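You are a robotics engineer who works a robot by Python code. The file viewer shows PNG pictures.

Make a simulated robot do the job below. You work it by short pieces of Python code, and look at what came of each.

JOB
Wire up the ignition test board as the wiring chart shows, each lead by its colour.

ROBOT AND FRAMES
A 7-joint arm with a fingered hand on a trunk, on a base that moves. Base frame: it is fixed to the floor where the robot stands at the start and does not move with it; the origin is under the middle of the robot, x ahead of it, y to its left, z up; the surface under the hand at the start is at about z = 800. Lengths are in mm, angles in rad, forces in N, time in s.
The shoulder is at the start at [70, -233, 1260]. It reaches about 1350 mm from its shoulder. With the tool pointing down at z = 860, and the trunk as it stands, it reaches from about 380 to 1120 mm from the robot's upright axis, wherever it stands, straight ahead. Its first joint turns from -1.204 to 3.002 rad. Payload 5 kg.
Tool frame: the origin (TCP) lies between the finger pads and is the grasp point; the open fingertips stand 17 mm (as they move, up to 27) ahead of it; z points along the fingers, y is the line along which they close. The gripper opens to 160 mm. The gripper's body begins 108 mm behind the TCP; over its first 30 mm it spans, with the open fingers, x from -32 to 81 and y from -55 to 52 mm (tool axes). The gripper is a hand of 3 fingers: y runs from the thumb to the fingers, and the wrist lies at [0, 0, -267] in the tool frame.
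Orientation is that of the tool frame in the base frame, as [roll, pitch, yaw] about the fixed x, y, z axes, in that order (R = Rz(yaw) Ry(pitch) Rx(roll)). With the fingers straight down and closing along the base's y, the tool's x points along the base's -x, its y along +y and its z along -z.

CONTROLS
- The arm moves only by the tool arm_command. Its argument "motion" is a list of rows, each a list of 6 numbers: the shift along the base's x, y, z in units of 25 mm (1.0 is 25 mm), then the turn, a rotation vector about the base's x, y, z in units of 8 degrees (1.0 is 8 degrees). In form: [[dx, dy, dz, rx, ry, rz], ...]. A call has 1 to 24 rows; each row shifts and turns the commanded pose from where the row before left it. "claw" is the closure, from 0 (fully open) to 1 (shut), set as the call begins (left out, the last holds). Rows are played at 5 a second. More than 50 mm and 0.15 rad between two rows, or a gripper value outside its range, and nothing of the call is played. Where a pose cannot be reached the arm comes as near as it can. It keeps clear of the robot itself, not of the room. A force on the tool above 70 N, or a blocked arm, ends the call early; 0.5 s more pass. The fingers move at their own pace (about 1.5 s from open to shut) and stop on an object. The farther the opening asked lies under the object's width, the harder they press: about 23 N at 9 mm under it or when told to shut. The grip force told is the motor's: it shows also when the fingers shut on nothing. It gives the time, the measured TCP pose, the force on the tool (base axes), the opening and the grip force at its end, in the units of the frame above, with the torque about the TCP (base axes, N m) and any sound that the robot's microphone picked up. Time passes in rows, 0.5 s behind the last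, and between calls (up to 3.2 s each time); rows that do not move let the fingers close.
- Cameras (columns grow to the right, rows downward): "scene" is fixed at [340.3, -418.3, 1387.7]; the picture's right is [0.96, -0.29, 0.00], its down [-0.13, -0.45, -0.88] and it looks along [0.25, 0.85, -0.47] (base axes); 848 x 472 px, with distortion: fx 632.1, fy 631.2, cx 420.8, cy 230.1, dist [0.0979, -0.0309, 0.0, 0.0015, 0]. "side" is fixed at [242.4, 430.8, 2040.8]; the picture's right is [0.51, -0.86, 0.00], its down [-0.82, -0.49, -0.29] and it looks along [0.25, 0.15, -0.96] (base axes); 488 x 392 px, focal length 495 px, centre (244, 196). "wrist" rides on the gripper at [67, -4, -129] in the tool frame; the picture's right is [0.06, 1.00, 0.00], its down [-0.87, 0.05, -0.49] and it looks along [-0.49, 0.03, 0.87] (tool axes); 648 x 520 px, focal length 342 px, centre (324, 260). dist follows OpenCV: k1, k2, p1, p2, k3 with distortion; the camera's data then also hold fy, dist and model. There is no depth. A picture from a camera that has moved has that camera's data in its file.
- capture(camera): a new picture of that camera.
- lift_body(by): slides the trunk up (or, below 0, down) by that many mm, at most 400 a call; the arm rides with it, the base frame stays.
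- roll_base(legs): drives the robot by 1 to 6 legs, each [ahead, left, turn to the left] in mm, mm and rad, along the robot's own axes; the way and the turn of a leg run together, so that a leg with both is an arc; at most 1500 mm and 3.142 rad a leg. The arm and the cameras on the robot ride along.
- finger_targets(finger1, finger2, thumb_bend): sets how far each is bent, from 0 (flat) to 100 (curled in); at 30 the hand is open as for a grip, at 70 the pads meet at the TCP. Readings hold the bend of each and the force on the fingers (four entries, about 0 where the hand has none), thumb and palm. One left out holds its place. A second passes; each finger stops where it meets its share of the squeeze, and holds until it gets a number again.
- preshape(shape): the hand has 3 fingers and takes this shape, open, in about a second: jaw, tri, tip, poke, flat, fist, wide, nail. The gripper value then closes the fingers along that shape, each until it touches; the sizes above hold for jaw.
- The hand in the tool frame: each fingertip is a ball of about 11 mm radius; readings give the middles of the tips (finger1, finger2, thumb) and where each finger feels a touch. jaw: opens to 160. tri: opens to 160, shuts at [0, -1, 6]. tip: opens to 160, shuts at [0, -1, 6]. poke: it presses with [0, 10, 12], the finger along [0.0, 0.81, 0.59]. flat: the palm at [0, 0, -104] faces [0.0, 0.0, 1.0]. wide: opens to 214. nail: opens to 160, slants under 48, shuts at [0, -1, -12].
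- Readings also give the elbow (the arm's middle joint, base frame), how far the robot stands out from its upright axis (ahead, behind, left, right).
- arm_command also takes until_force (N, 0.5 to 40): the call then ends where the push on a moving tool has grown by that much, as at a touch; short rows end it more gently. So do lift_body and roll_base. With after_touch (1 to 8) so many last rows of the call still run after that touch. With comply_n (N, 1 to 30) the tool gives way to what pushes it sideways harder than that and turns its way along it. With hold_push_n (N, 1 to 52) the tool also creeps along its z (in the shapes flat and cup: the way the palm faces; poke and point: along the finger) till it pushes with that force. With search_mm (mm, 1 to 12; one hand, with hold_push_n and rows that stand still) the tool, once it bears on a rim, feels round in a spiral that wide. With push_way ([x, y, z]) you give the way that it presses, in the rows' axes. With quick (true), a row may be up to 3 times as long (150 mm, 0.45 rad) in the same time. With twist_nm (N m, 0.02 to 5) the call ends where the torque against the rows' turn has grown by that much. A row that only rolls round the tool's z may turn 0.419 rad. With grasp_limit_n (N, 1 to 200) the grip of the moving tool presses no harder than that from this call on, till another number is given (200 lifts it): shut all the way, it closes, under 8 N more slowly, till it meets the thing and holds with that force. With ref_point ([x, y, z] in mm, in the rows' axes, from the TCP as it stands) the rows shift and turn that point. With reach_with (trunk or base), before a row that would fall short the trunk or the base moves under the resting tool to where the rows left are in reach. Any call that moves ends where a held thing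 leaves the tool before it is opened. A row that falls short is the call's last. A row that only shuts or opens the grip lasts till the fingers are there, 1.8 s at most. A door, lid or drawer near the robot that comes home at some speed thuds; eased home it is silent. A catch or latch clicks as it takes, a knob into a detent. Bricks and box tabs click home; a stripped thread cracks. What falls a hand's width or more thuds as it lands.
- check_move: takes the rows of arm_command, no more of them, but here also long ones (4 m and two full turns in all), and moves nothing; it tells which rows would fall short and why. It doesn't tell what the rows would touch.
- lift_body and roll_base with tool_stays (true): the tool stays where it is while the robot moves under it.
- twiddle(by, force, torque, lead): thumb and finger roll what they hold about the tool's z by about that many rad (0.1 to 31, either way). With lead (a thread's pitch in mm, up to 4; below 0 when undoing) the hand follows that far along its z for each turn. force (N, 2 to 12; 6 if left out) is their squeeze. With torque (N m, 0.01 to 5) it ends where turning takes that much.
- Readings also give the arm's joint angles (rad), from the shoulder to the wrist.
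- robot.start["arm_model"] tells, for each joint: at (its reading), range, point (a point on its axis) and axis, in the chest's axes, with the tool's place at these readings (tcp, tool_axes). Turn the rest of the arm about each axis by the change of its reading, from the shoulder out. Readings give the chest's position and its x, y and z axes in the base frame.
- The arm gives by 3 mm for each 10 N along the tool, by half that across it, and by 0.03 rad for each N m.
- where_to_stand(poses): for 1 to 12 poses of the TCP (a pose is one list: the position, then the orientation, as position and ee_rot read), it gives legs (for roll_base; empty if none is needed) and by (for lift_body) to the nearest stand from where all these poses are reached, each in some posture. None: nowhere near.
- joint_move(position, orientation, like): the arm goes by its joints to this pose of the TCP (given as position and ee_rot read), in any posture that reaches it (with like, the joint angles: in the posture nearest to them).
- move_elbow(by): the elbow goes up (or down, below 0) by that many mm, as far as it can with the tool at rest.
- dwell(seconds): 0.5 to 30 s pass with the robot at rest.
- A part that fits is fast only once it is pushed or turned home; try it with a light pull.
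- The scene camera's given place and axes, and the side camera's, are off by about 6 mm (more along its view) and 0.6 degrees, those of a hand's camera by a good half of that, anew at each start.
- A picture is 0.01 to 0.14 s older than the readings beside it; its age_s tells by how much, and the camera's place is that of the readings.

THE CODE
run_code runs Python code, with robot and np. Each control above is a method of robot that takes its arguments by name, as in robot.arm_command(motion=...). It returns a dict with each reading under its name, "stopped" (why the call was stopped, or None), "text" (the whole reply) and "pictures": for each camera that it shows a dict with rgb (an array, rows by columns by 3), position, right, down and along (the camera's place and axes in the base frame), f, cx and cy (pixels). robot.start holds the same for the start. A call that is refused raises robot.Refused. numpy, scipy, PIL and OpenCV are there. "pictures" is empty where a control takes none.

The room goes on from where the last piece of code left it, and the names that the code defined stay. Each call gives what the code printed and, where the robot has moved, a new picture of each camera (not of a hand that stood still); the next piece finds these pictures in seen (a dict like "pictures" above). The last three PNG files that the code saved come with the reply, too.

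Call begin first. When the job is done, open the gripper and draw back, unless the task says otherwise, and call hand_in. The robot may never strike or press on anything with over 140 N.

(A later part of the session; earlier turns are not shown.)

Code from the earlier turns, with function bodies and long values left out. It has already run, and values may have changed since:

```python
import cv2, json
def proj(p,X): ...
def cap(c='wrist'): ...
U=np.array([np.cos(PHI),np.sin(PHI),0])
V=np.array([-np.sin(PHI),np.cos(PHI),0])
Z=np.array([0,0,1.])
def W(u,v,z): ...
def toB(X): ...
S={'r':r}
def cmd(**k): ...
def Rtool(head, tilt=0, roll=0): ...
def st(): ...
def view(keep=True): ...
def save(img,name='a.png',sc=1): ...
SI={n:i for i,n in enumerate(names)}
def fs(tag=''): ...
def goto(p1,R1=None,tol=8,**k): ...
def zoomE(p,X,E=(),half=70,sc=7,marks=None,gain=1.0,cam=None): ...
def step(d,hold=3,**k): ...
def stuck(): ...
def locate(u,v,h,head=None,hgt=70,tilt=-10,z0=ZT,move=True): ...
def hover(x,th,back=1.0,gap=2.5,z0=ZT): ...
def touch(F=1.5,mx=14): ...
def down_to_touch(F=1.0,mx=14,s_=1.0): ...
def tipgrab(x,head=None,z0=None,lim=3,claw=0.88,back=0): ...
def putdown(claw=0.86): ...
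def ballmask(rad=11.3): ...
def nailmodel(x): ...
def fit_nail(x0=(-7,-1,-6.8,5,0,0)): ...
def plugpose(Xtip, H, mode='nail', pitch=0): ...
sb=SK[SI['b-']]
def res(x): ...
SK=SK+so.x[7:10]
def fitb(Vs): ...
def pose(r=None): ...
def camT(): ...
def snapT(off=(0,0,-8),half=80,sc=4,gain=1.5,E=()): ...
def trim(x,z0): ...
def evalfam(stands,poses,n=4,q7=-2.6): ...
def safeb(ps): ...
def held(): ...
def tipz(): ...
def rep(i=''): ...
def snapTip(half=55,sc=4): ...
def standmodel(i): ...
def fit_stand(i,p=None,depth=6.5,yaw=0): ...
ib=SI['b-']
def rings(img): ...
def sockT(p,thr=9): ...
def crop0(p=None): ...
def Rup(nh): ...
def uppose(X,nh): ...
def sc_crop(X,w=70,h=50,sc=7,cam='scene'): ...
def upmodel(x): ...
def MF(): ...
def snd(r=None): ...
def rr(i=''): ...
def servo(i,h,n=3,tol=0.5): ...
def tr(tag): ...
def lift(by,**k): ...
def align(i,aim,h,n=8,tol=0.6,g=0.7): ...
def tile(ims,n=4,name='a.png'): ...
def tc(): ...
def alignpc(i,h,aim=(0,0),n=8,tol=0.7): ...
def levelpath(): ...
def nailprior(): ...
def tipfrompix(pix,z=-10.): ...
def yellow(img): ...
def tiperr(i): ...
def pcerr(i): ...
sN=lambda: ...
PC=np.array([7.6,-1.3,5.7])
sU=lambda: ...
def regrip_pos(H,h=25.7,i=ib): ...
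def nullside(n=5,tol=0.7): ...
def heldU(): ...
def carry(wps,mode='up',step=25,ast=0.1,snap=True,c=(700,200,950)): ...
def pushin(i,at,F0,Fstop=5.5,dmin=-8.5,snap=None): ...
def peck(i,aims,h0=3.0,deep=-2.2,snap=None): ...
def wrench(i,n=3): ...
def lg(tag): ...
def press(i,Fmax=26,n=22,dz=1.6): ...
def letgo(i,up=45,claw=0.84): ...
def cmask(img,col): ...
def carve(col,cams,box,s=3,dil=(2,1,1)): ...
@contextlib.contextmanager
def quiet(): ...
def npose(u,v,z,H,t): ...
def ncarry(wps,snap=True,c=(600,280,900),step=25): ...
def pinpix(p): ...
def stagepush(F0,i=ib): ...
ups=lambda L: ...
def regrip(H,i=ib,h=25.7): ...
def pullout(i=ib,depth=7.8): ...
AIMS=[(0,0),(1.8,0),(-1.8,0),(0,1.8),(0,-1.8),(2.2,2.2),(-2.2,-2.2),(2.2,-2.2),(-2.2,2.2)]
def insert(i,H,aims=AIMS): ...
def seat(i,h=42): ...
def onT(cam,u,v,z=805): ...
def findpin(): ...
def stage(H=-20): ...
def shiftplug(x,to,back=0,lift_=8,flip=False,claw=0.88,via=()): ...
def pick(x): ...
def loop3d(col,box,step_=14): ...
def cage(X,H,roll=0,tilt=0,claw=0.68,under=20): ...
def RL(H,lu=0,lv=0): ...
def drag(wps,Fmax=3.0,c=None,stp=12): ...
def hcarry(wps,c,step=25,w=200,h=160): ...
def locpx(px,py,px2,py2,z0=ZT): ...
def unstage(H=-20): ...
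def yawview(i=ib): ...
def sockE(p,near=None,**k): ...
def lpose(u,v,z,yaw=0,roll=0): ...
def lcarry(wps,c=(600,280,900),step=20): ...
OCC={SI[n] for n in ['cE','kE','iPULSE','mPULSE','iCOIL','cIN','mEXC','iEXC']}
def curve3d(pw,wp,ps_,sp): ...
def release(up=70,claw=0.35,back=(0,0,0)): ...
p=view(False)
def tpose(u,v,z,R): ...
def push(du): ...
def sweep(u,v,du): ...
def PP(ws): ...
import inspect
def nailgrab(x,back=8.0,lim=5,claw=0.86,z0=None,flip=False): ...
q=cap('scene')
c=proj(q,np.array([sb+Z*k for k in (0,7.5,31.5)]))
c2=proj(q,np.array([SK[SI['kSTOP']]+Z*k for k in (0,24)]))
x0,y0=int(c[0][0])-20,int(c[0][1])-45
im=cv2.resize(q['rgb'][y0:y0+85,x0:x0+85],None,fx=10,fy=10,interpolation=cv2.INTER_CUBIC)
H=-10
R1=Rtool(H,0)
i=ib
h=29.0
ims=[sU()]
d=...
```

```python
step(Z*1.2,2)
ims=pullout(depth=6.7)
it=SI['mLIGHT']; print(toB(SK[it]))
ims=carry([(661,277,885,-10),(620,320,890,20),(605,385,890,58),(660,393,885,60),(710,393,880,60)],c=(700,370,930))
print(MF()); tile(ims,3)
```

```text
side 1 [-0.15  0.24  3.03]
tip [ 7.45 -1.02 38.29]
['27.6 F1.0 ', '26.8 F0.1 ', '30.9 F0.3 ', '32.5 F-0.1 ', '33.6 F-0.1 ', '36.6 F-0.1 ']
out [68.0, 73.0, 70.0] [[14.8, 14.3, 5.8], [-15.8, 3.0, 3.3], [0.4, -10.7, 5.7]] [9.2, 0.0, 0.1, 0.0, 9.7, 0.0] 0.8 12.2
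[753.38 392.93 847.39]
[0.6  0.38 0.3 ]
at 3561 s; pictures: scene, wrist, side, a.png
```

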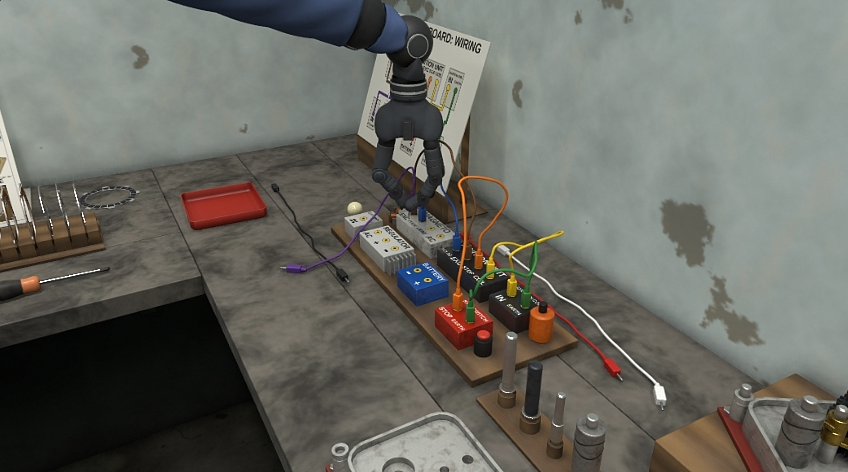

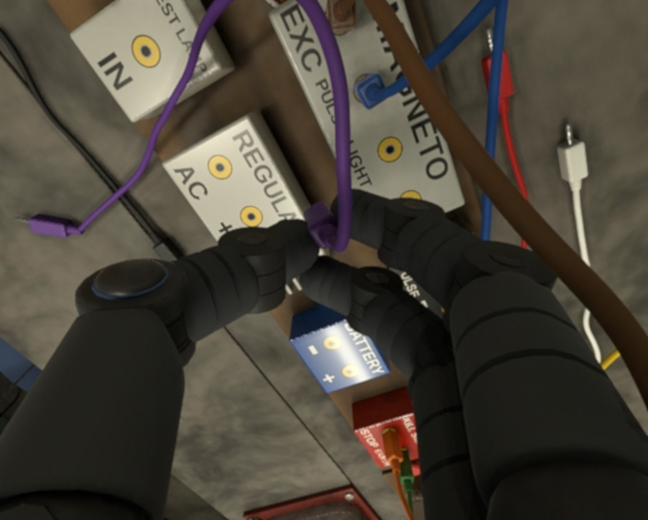

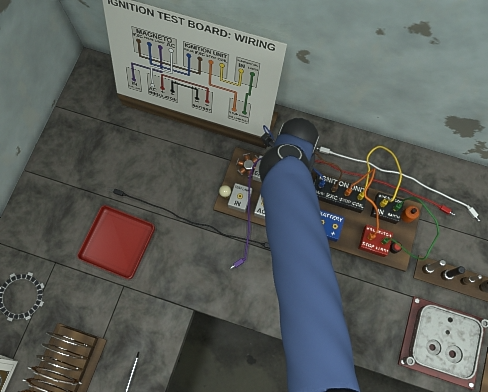

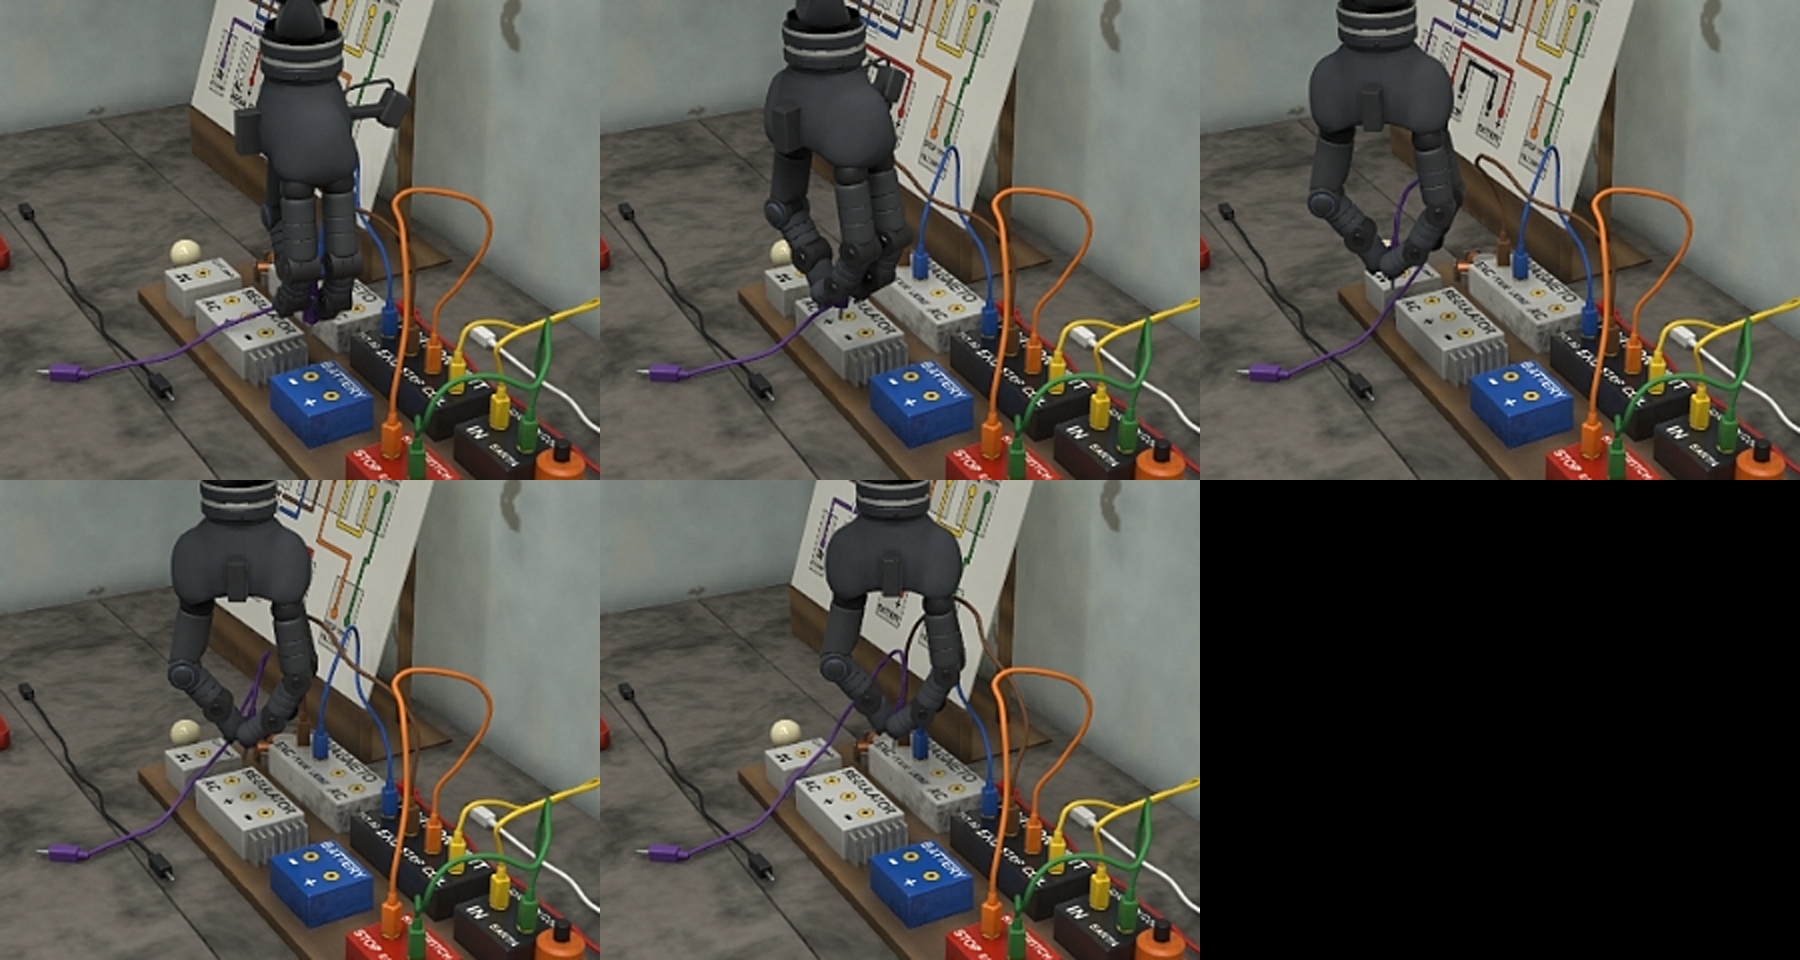

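```python
ok,ims=insert(it,60); print(MF())
tile(ims[-3:]+[sc_crop(SK[it]+Z*20,45,45,6)],4)
```

```text
aim (0, 0) at [-0.2 -0.1  3.1]: [0.6 0.3 1.9] F-0.3 [0.6 0.3 1.9] F-0.1 [0.6 0.3 1.9] F0.1 [-0.5 -0.   0.1] F0.1 [ 0.1 -0.1 -0.6] F0.0 [ 0.1 -0.9 -1.6] F1.1 [ 0.8 -0.6 -2.6] F1.2
True [ 0.76 -0.61]
[ 0.2  0.4 -3.3] F[ 0.5 -0.2  0.8] 
[ 1.7  0.7 -2.4] F[ 0.6 -0.5  2. ] 
[ 1.1  0.7 -2.9] F[ 1.2 -0.   2.5] 
[ 0.2  0.7 -4.5] F[ 1.5 -0.2  3.4] 
[ 0.1 -0.6 -5.5] F[2.  0.5 5.2] 
[1.79 0.67 5.05]
at 3576 s; pictures: scene, wrist, side, a.png
```

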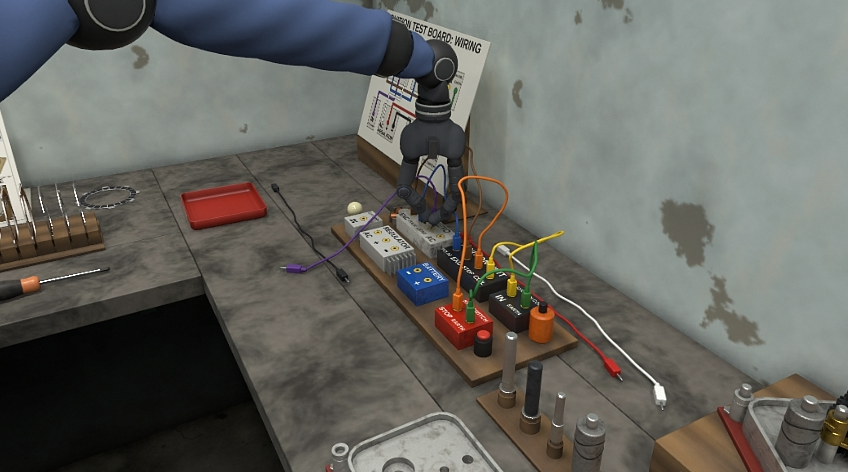

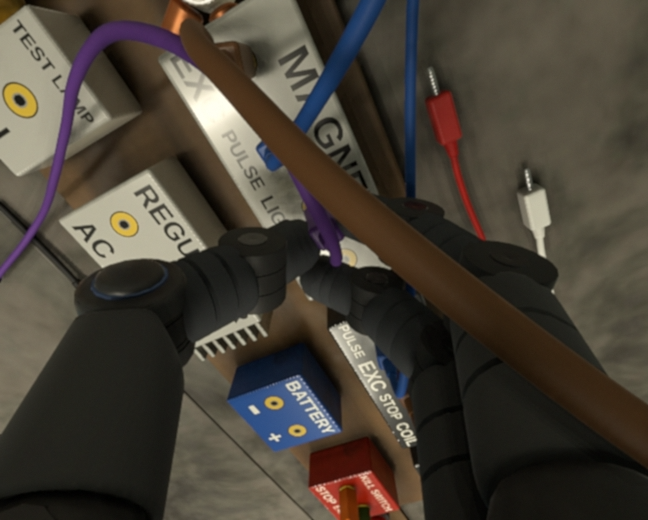

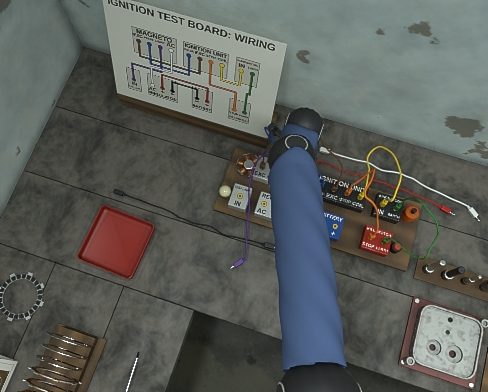

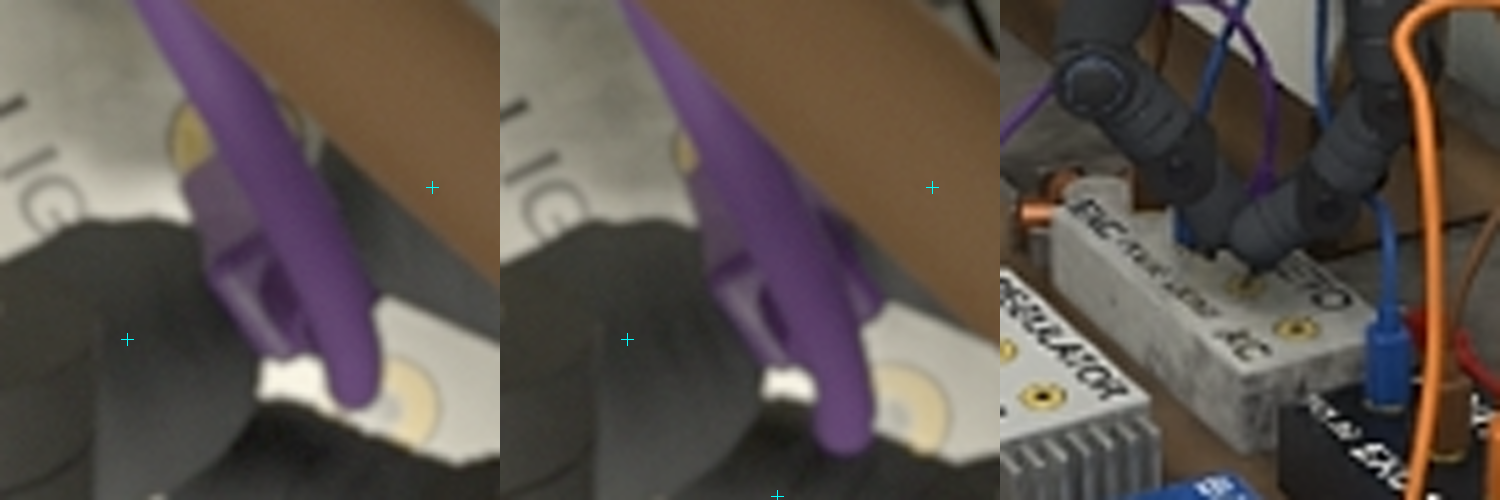

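```python
print(toB(S['e'])); S['freeze']=S['e'].copy()
step(U*0.8+V*0.4-Z*0.8,3); print(toB(tiperr(it)[0]),MF())
step(U*0.5-Z*0.8,3); print(toB(tiperr(it)[0]),MF())
got,ims=seat(it); print(got)
tile(ims+[sc_crop(SK[it]+Z*20,45,45,6)],4)
```

```text
[-0.1   0.94  0.  ]
[ 0.93 -1.12 -6.17] [ 0.51 -0.17  5.97]
[ 1.62  0.29 -5.98] [ 0.09 -0.59  6.7 ]
shut [70.0, 72.0, 70.0] [[15.1, 8.6, 7.5], [-15.1, 4.1, 5.1], [0.1, -8.4, 4.5]] [6.2, 0.1, 0.0, 0.0, 5.8, 0.0] 0.2 9.6
0 [-0.8  0.8 41.8] [1.  0.1 3.1] [ -1. -20.   6.] 6.9 6.4  []
1 [-0.6 -0.5 40.1] [ 1.2 -0.   2. ] [-0. 11. 10.] 7.1 6.4  []
2 [ 1. -1. 39.] [1.2 0.3 3.4] [-15. -11. -11.] 7.2 6.4  []
3 [ 0.2  2.3 39.2] [ 1.2 -1.2  5.9] [ 68. -13. -11.] 8.4 7.3  []
4 [-0.7  0.5 37.6] [ 1.2 -0.   7.5] [ 49. -31.  -2.] 9.5 7.7  []
5 [-0.9 -0.2 36.8] [ 1.7 -0.1  8.3] [  9. -24.   3.] 10.5 7.7  []
6 [-0.5 -1.7 36.5] [ 2.6 -0.5  9.6] [-9.  4. 30.] 11.4 7.4  []
7 [ 0.  -1.7 36.1] [ 2.5 -0.5  9. ] [ 16. -15.  -1.] 11.5 7.1  []
8 [-0.9 -1.9 33.2] [ 2.  -0.6  8.2] [38. -2. 11.] 9.1 4.8  ['heard: snap']
True
at 3604 s; pictures: scene, wrist, side, a.png
```

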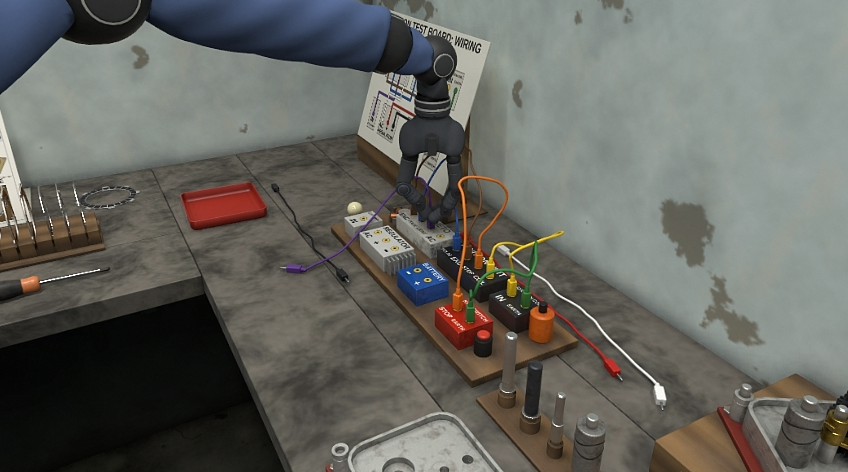

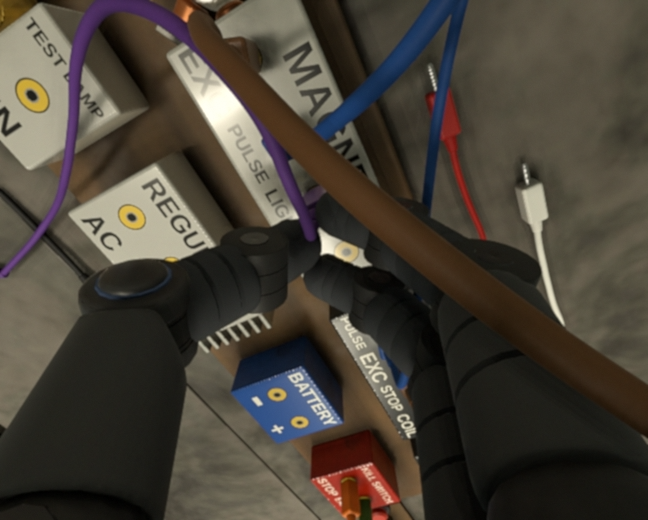

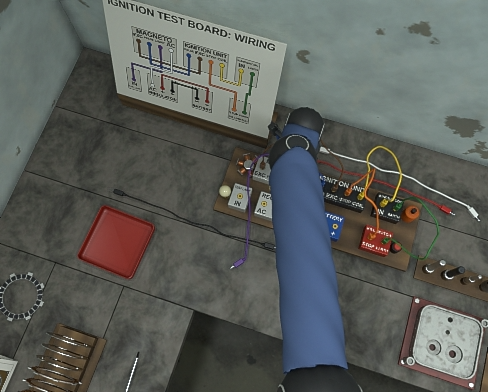

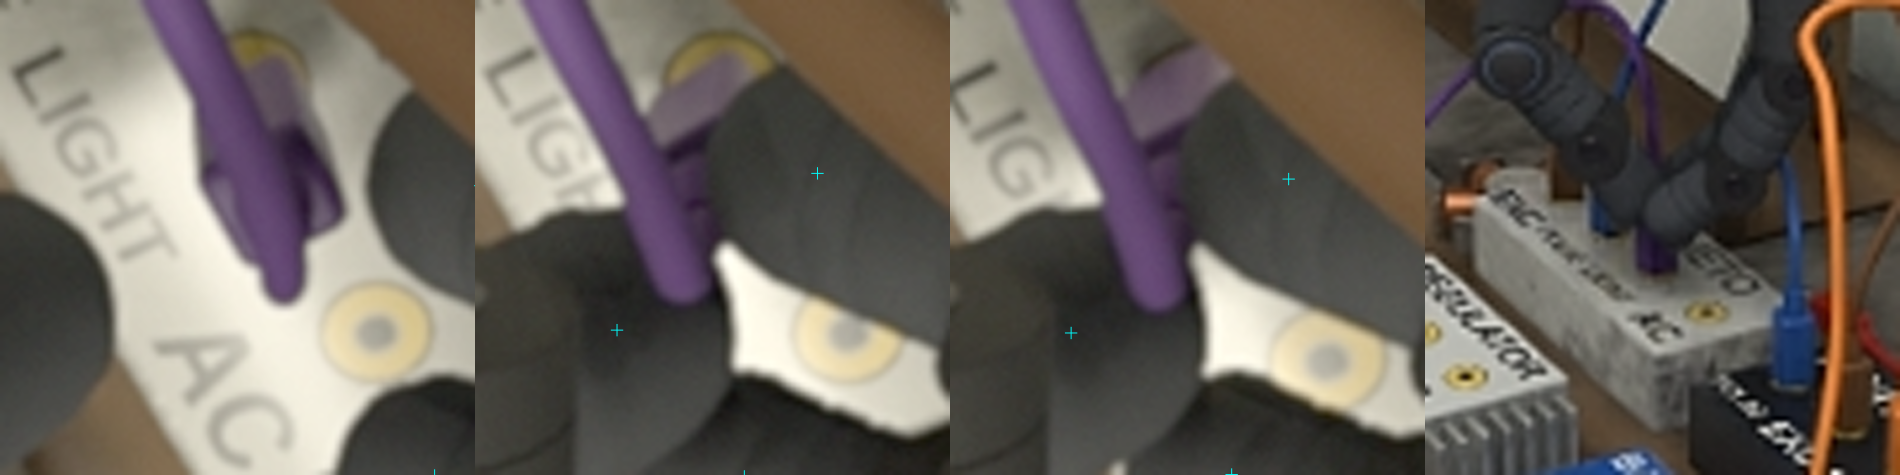

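```python
letgo(it,70); OCC.add(it); S['freeze']=None
ims=[sc_crop(W(720,380,930),150,120,3)]
p=toB(pose()[0]); goto(W(p[0]-30,p[1]-10,1040)); ims.append(sc_crop(W(720,380,930),150,120,3)); print(MF())
goto(W(600,370,1060),Rtool(30,0)); print(MF()); ims.append(sc_crop(W(720,380,930),150,120,3))
goto(W(500,420,960),Rtool(-20,0)); print(MF())
tile(ims,3)
```

```text
last [-0.5 -2.  32.7] [ 1.7 -1.1 11.2] []
off [ -8.   -0.1 -22.3] []
pose error (np.float64(8.534246280929882), np.float64(1.7581468240704026))
tcpB [ 717.12  373.73 1048.5 ] zB [-0.0, 0.0, -1.0] xB [0.5, 0.86, 0.0] F [-0.3, -0.3, 0.2] w 25.4 g 0.1 q [-0.386, 2.286, -0.969, 0.89, -0.342, 1.319, -2.625] elb [ 220.01  234.51 1408.  ] None
Traceback (most recent call last):
  File "code264", line 3, in <module>
    p=toB(pose()[0]); goto(W(p[0]-30,p[1]-10,1040)); ims.append(sc_crop(W(720,380,930),150,120,3)); print(MF())
                      ~~~~^^^^^^^^^^^^^^^^^^^^^^^^^
  File "code23", line 7, in goto
    if r['stopped'] or e[0]>tol or e[1]>4: st(); raise Short(str((r['stopped'],e)))
                                                 ^^^^^^^^^^^^^^^^^^^^^^^^^^^^^^^^^^
Short: (None, (np.float64(8.534246280929882), np.float64(1.7581468240704026)))
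at 3610 s; pictures: scene, wrist, side
```

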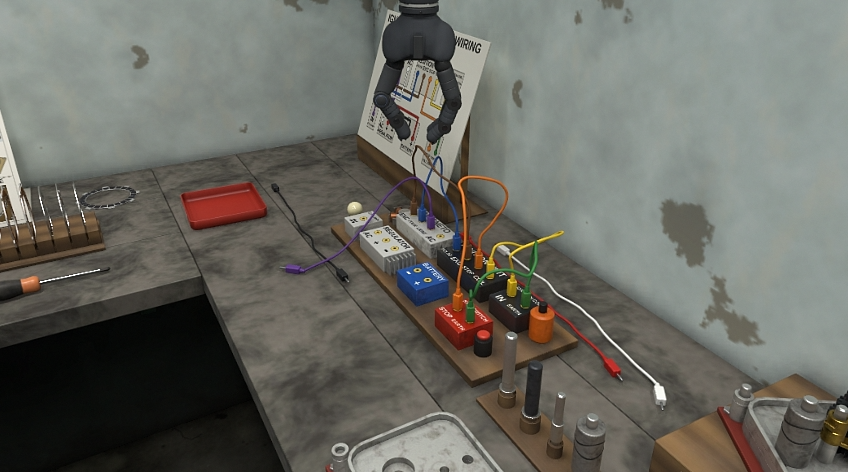

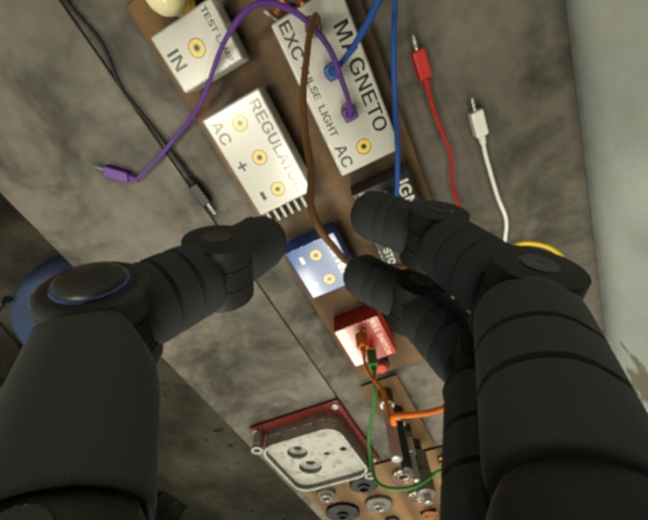

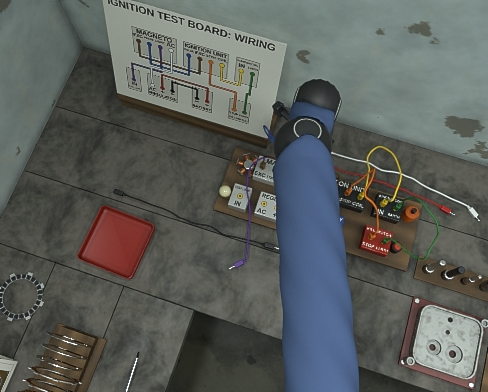

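```python
goto(W(600,370,1060),Rtool(30,0)); print(MF())
goto(W(560,370,960),Rtool(0,25)); print(MF())
p=view(False)
ims=[zoomE(p,SK[SI[n]]+Z*15,(),30,8,gain=1.3,cam=camT())[0] for n in ('mEXC','mPULSE','mLIGHT','iPULSE','iEXC','iSTOP')]
tile(ims,3,'a.png')
tile([sc_crop(SK[SI['mPULSE']]+Z*15,40,40,10),sc_crop(SK[SI['iEXC']]+Z*15,40,40,10)],2,'b.png')
```

```text
[-1.27  0.28  0.4 ]
pose error (np.float64(4.272159059144078), np.float64(0.4708954746180049))
[-0.21 -0.98  0.5 ]
at 3615 s; pictures: scene, wrist, side, a.png, b.png
```

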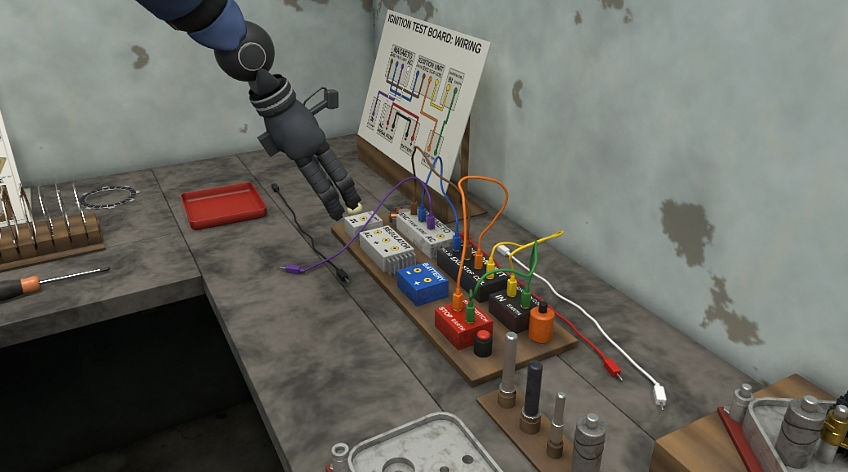

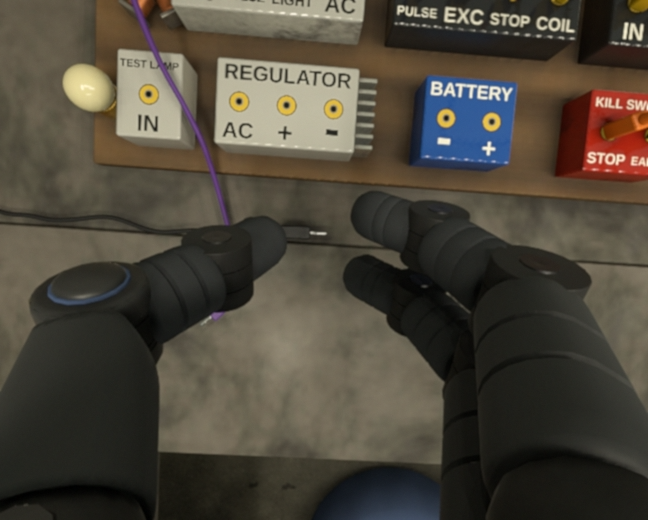

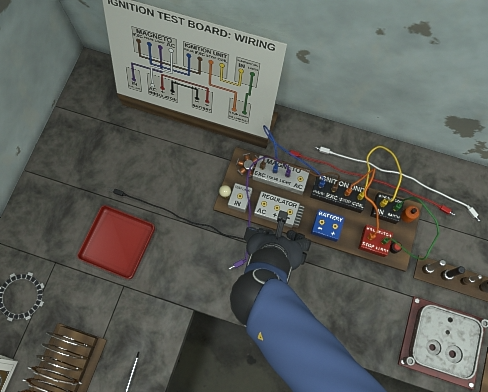

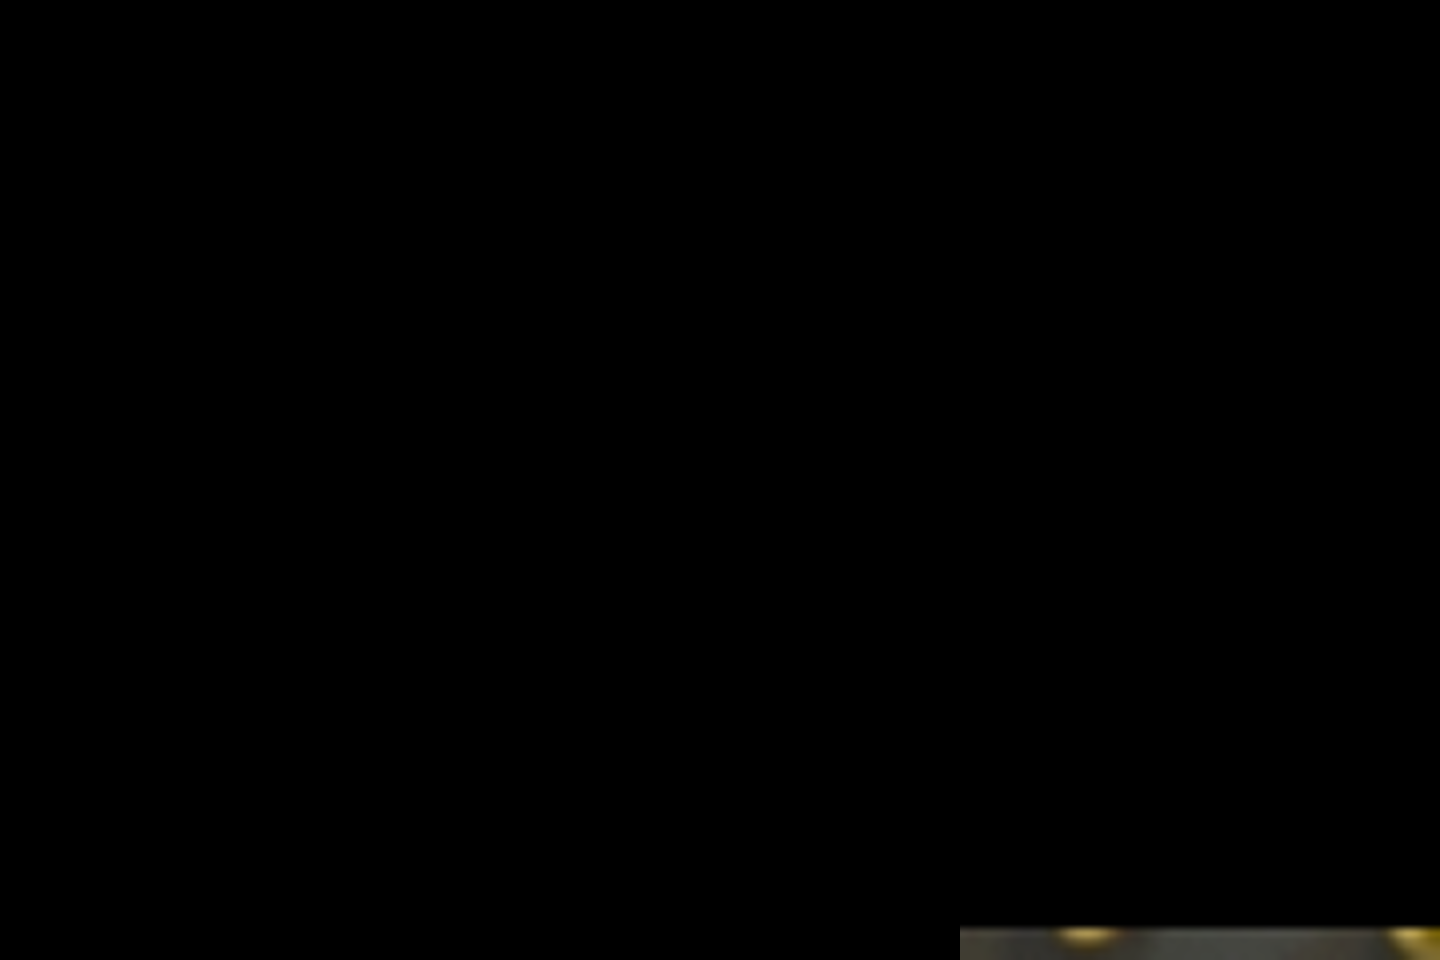

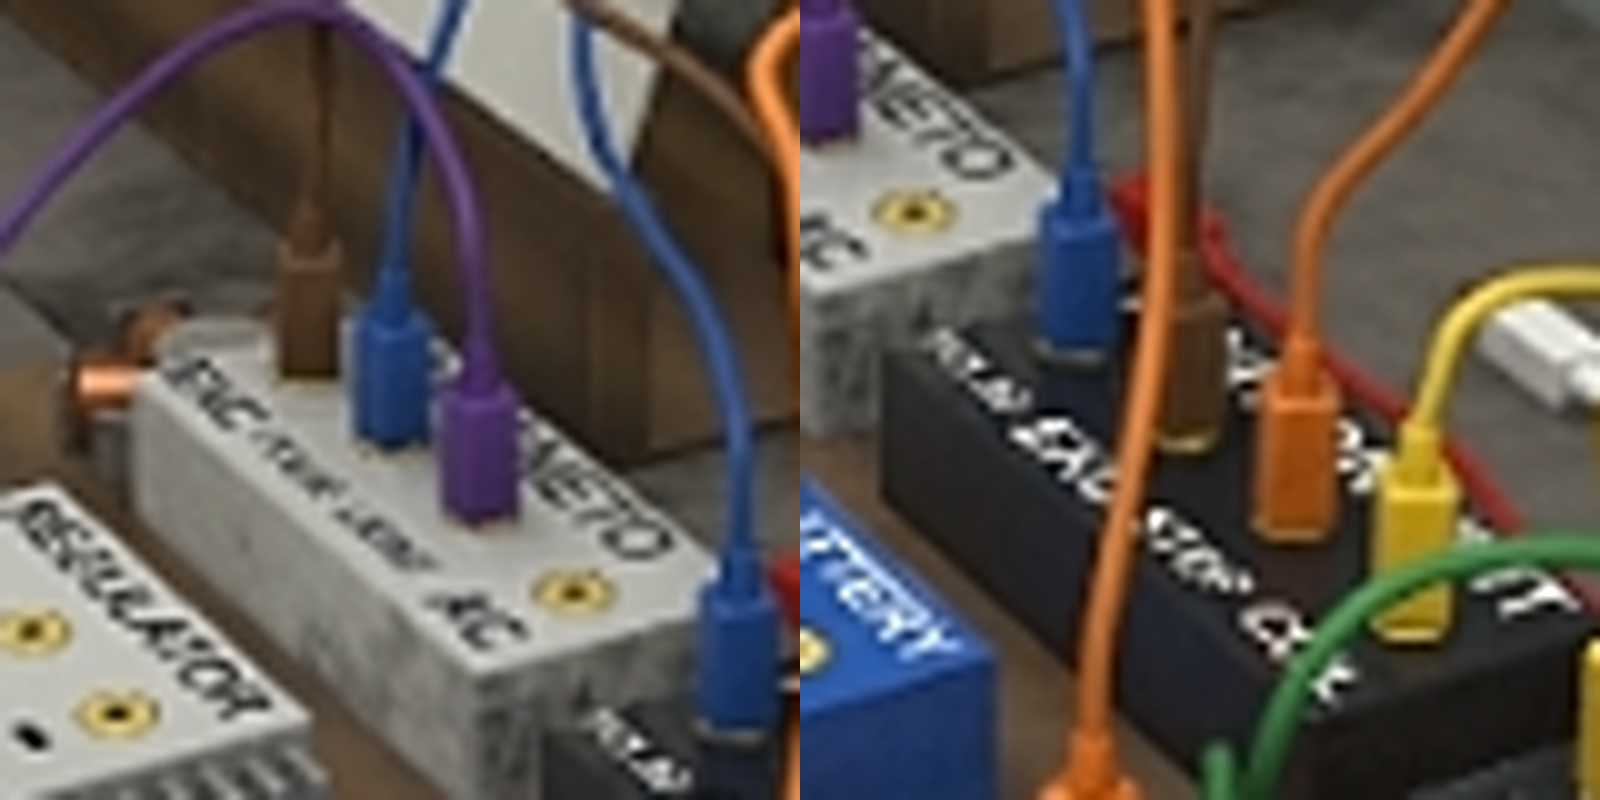

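```python
goto(W(480,420,940),Rtool(-30,0))
x,im=locate(505,452,150,hgt=60); save(im,'a.png')
```

```text
plug [505.8  443.28 135.46] 0.98 0.14
at 3618 s; pictures: scene, wrist, side, a.png
```

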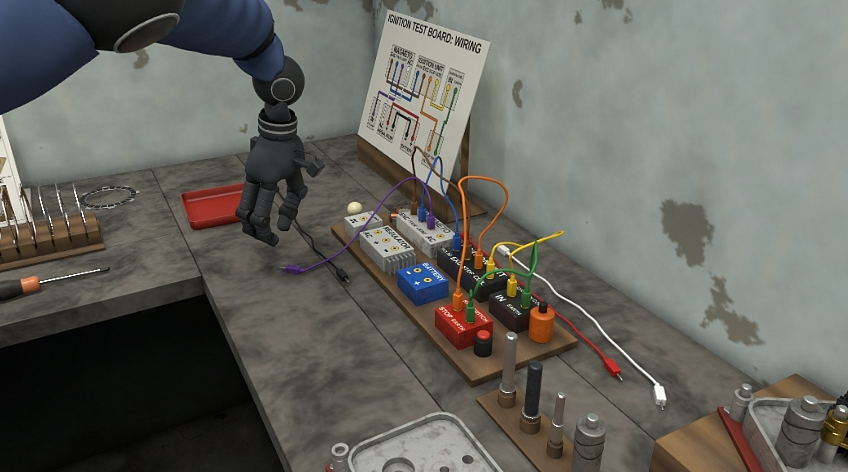

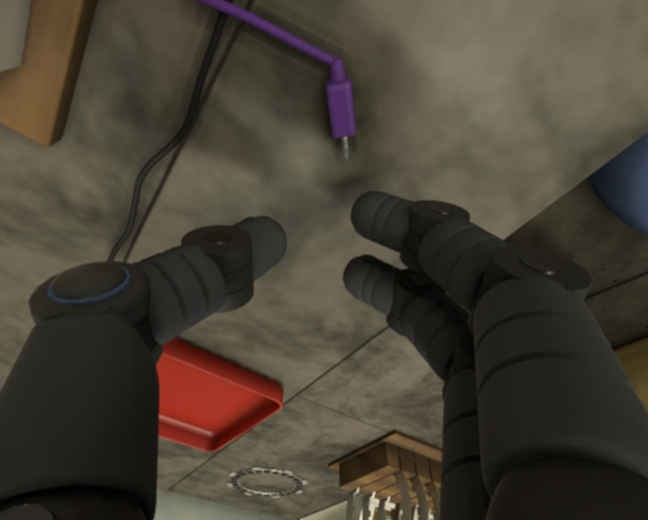

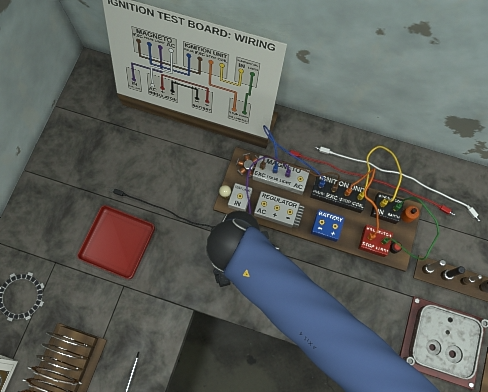

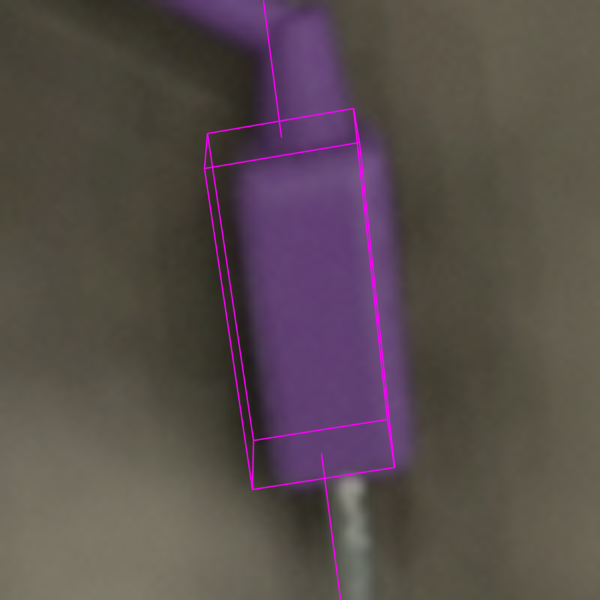

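```python
x2=np.array([504.2,442.3,133.])
ims=shiftplug(x2,(492,415,200),back=-2,claw=0.88,via=[(498,432,165)])
x,im=locate(492,415,197,hgt=60); tile(ims[-2:]+[im],3)
```

```text
shifted True
plug [490.5  414.27 203.27] 1.0 0.01
at 3649 s; pictures: scene, wrist, side, a.png
```

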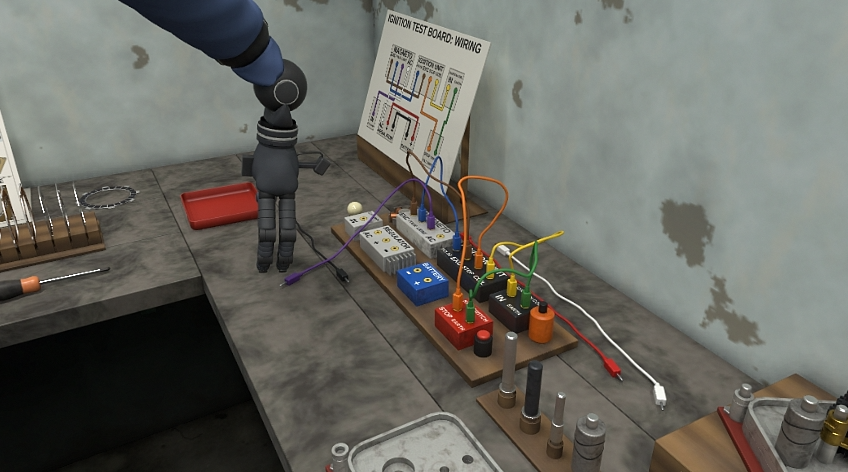

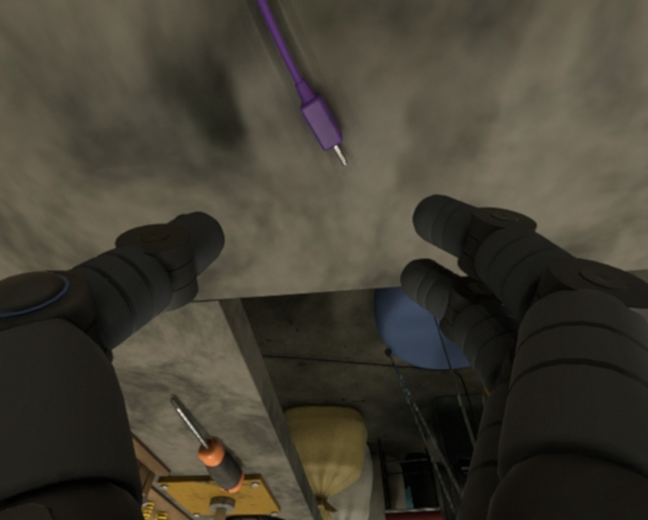

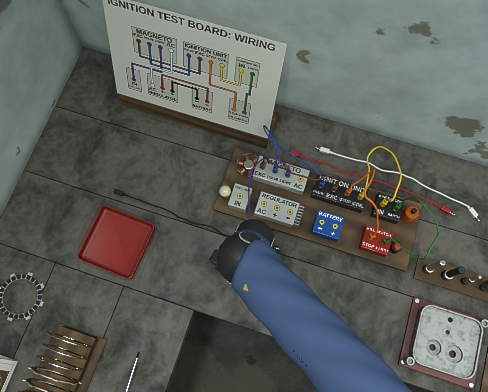

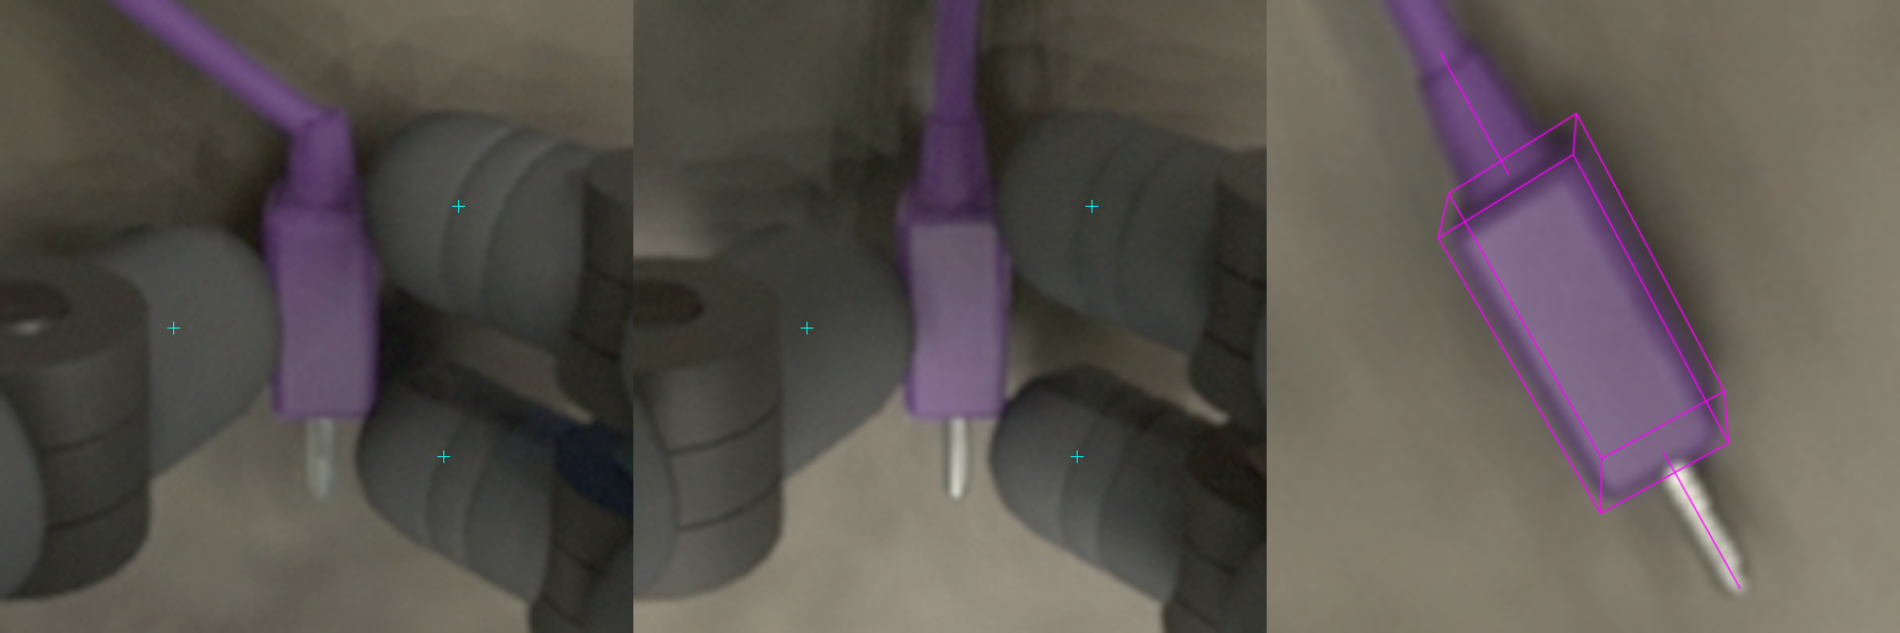

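```python
goto(W(560,480,930),Rtool(0,40)); p1=view(False); c1=camT()
goto(W(540,520,880),Rtool(0,62)); p2=view(False); c2=camT()
def grid(p,c):
    im=cv2.resize(p['rgb'],None,fx=1.5,fy=1.5,interpolation=cv2.INTER_CUBIC)
    for z in (830,847.4,860,870,880,890):
        q=proj(c,W(665,530,z)[None])[0]; cv2.drawMarker(im,tuple(((q+.5)*1.5).astype(int).tolist()),(255,0,255),0,8,1)
    for n in ('lamp','rAC'):
        q=proj(c,SK[SI[n]][None])[0]; cv2.drawMarker(im,tuple(((q+.5)*1.5).astype(int).tolist()),(255,0,0),0,8,1)
    return im
tile([grid(p1,c1),grid(p2,c2)],2); st()
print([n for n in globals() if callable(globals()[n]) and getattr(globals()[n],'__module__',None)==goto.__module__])
```

```text
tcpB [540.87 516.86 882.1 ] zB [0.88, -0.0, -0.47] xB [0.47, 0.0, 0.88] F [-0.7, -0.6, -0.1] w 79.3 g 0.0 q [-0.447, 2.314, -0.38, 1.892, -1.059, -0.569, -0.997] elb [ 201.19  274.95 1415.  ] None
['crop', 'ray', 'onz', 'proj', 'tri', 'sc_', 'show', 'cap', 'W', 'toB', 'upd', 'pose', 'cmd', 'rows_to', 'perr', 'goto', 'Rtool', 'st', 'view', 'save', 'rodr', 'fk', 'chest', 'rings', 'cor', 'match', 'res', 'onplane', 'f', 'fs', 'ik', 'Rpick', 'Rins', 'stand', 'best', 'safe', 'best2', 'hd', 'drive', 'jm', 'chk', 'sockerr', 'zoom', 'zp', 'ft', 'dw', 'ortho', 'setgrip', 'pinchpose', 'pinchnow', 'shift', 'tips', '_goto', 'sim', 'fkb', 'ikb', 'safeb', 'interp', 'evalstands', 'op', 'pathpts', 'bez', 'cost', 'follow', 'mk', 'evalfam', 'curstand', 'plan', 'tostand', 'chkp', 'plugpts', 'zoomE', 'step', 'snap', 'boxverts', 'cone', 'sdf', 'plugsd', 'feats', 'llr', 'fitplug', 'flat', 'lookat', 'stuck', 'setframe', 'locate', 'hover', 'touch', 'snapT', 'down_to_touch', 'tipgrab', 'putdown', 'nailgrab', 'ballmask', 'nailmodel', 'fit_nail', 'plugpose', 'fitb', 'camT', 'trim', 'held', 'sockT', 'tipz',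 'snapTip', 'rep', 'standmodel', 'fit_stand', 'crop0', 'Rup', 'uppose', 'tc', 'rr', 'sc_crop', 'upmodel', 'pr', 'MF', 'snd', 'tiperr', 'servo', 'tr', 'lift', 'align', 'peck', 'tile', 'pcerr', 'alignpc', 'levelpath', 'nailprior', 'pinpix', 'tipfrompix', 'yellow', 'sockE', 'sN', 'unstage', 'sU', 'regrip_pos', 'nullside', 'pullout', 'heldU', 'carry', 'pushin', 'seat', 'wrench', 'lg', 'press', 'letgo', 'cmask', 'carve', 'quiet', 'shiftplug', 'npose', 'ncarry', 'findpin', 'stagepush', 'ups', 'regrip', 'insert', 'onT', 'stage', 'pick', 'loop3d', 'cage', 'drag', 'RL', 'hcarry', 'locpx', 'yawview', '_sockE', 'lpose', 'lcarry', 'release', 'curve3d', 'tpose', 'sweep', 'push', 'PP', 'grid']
at 3653 s; pictures: scene, wrist, side, a.png
```

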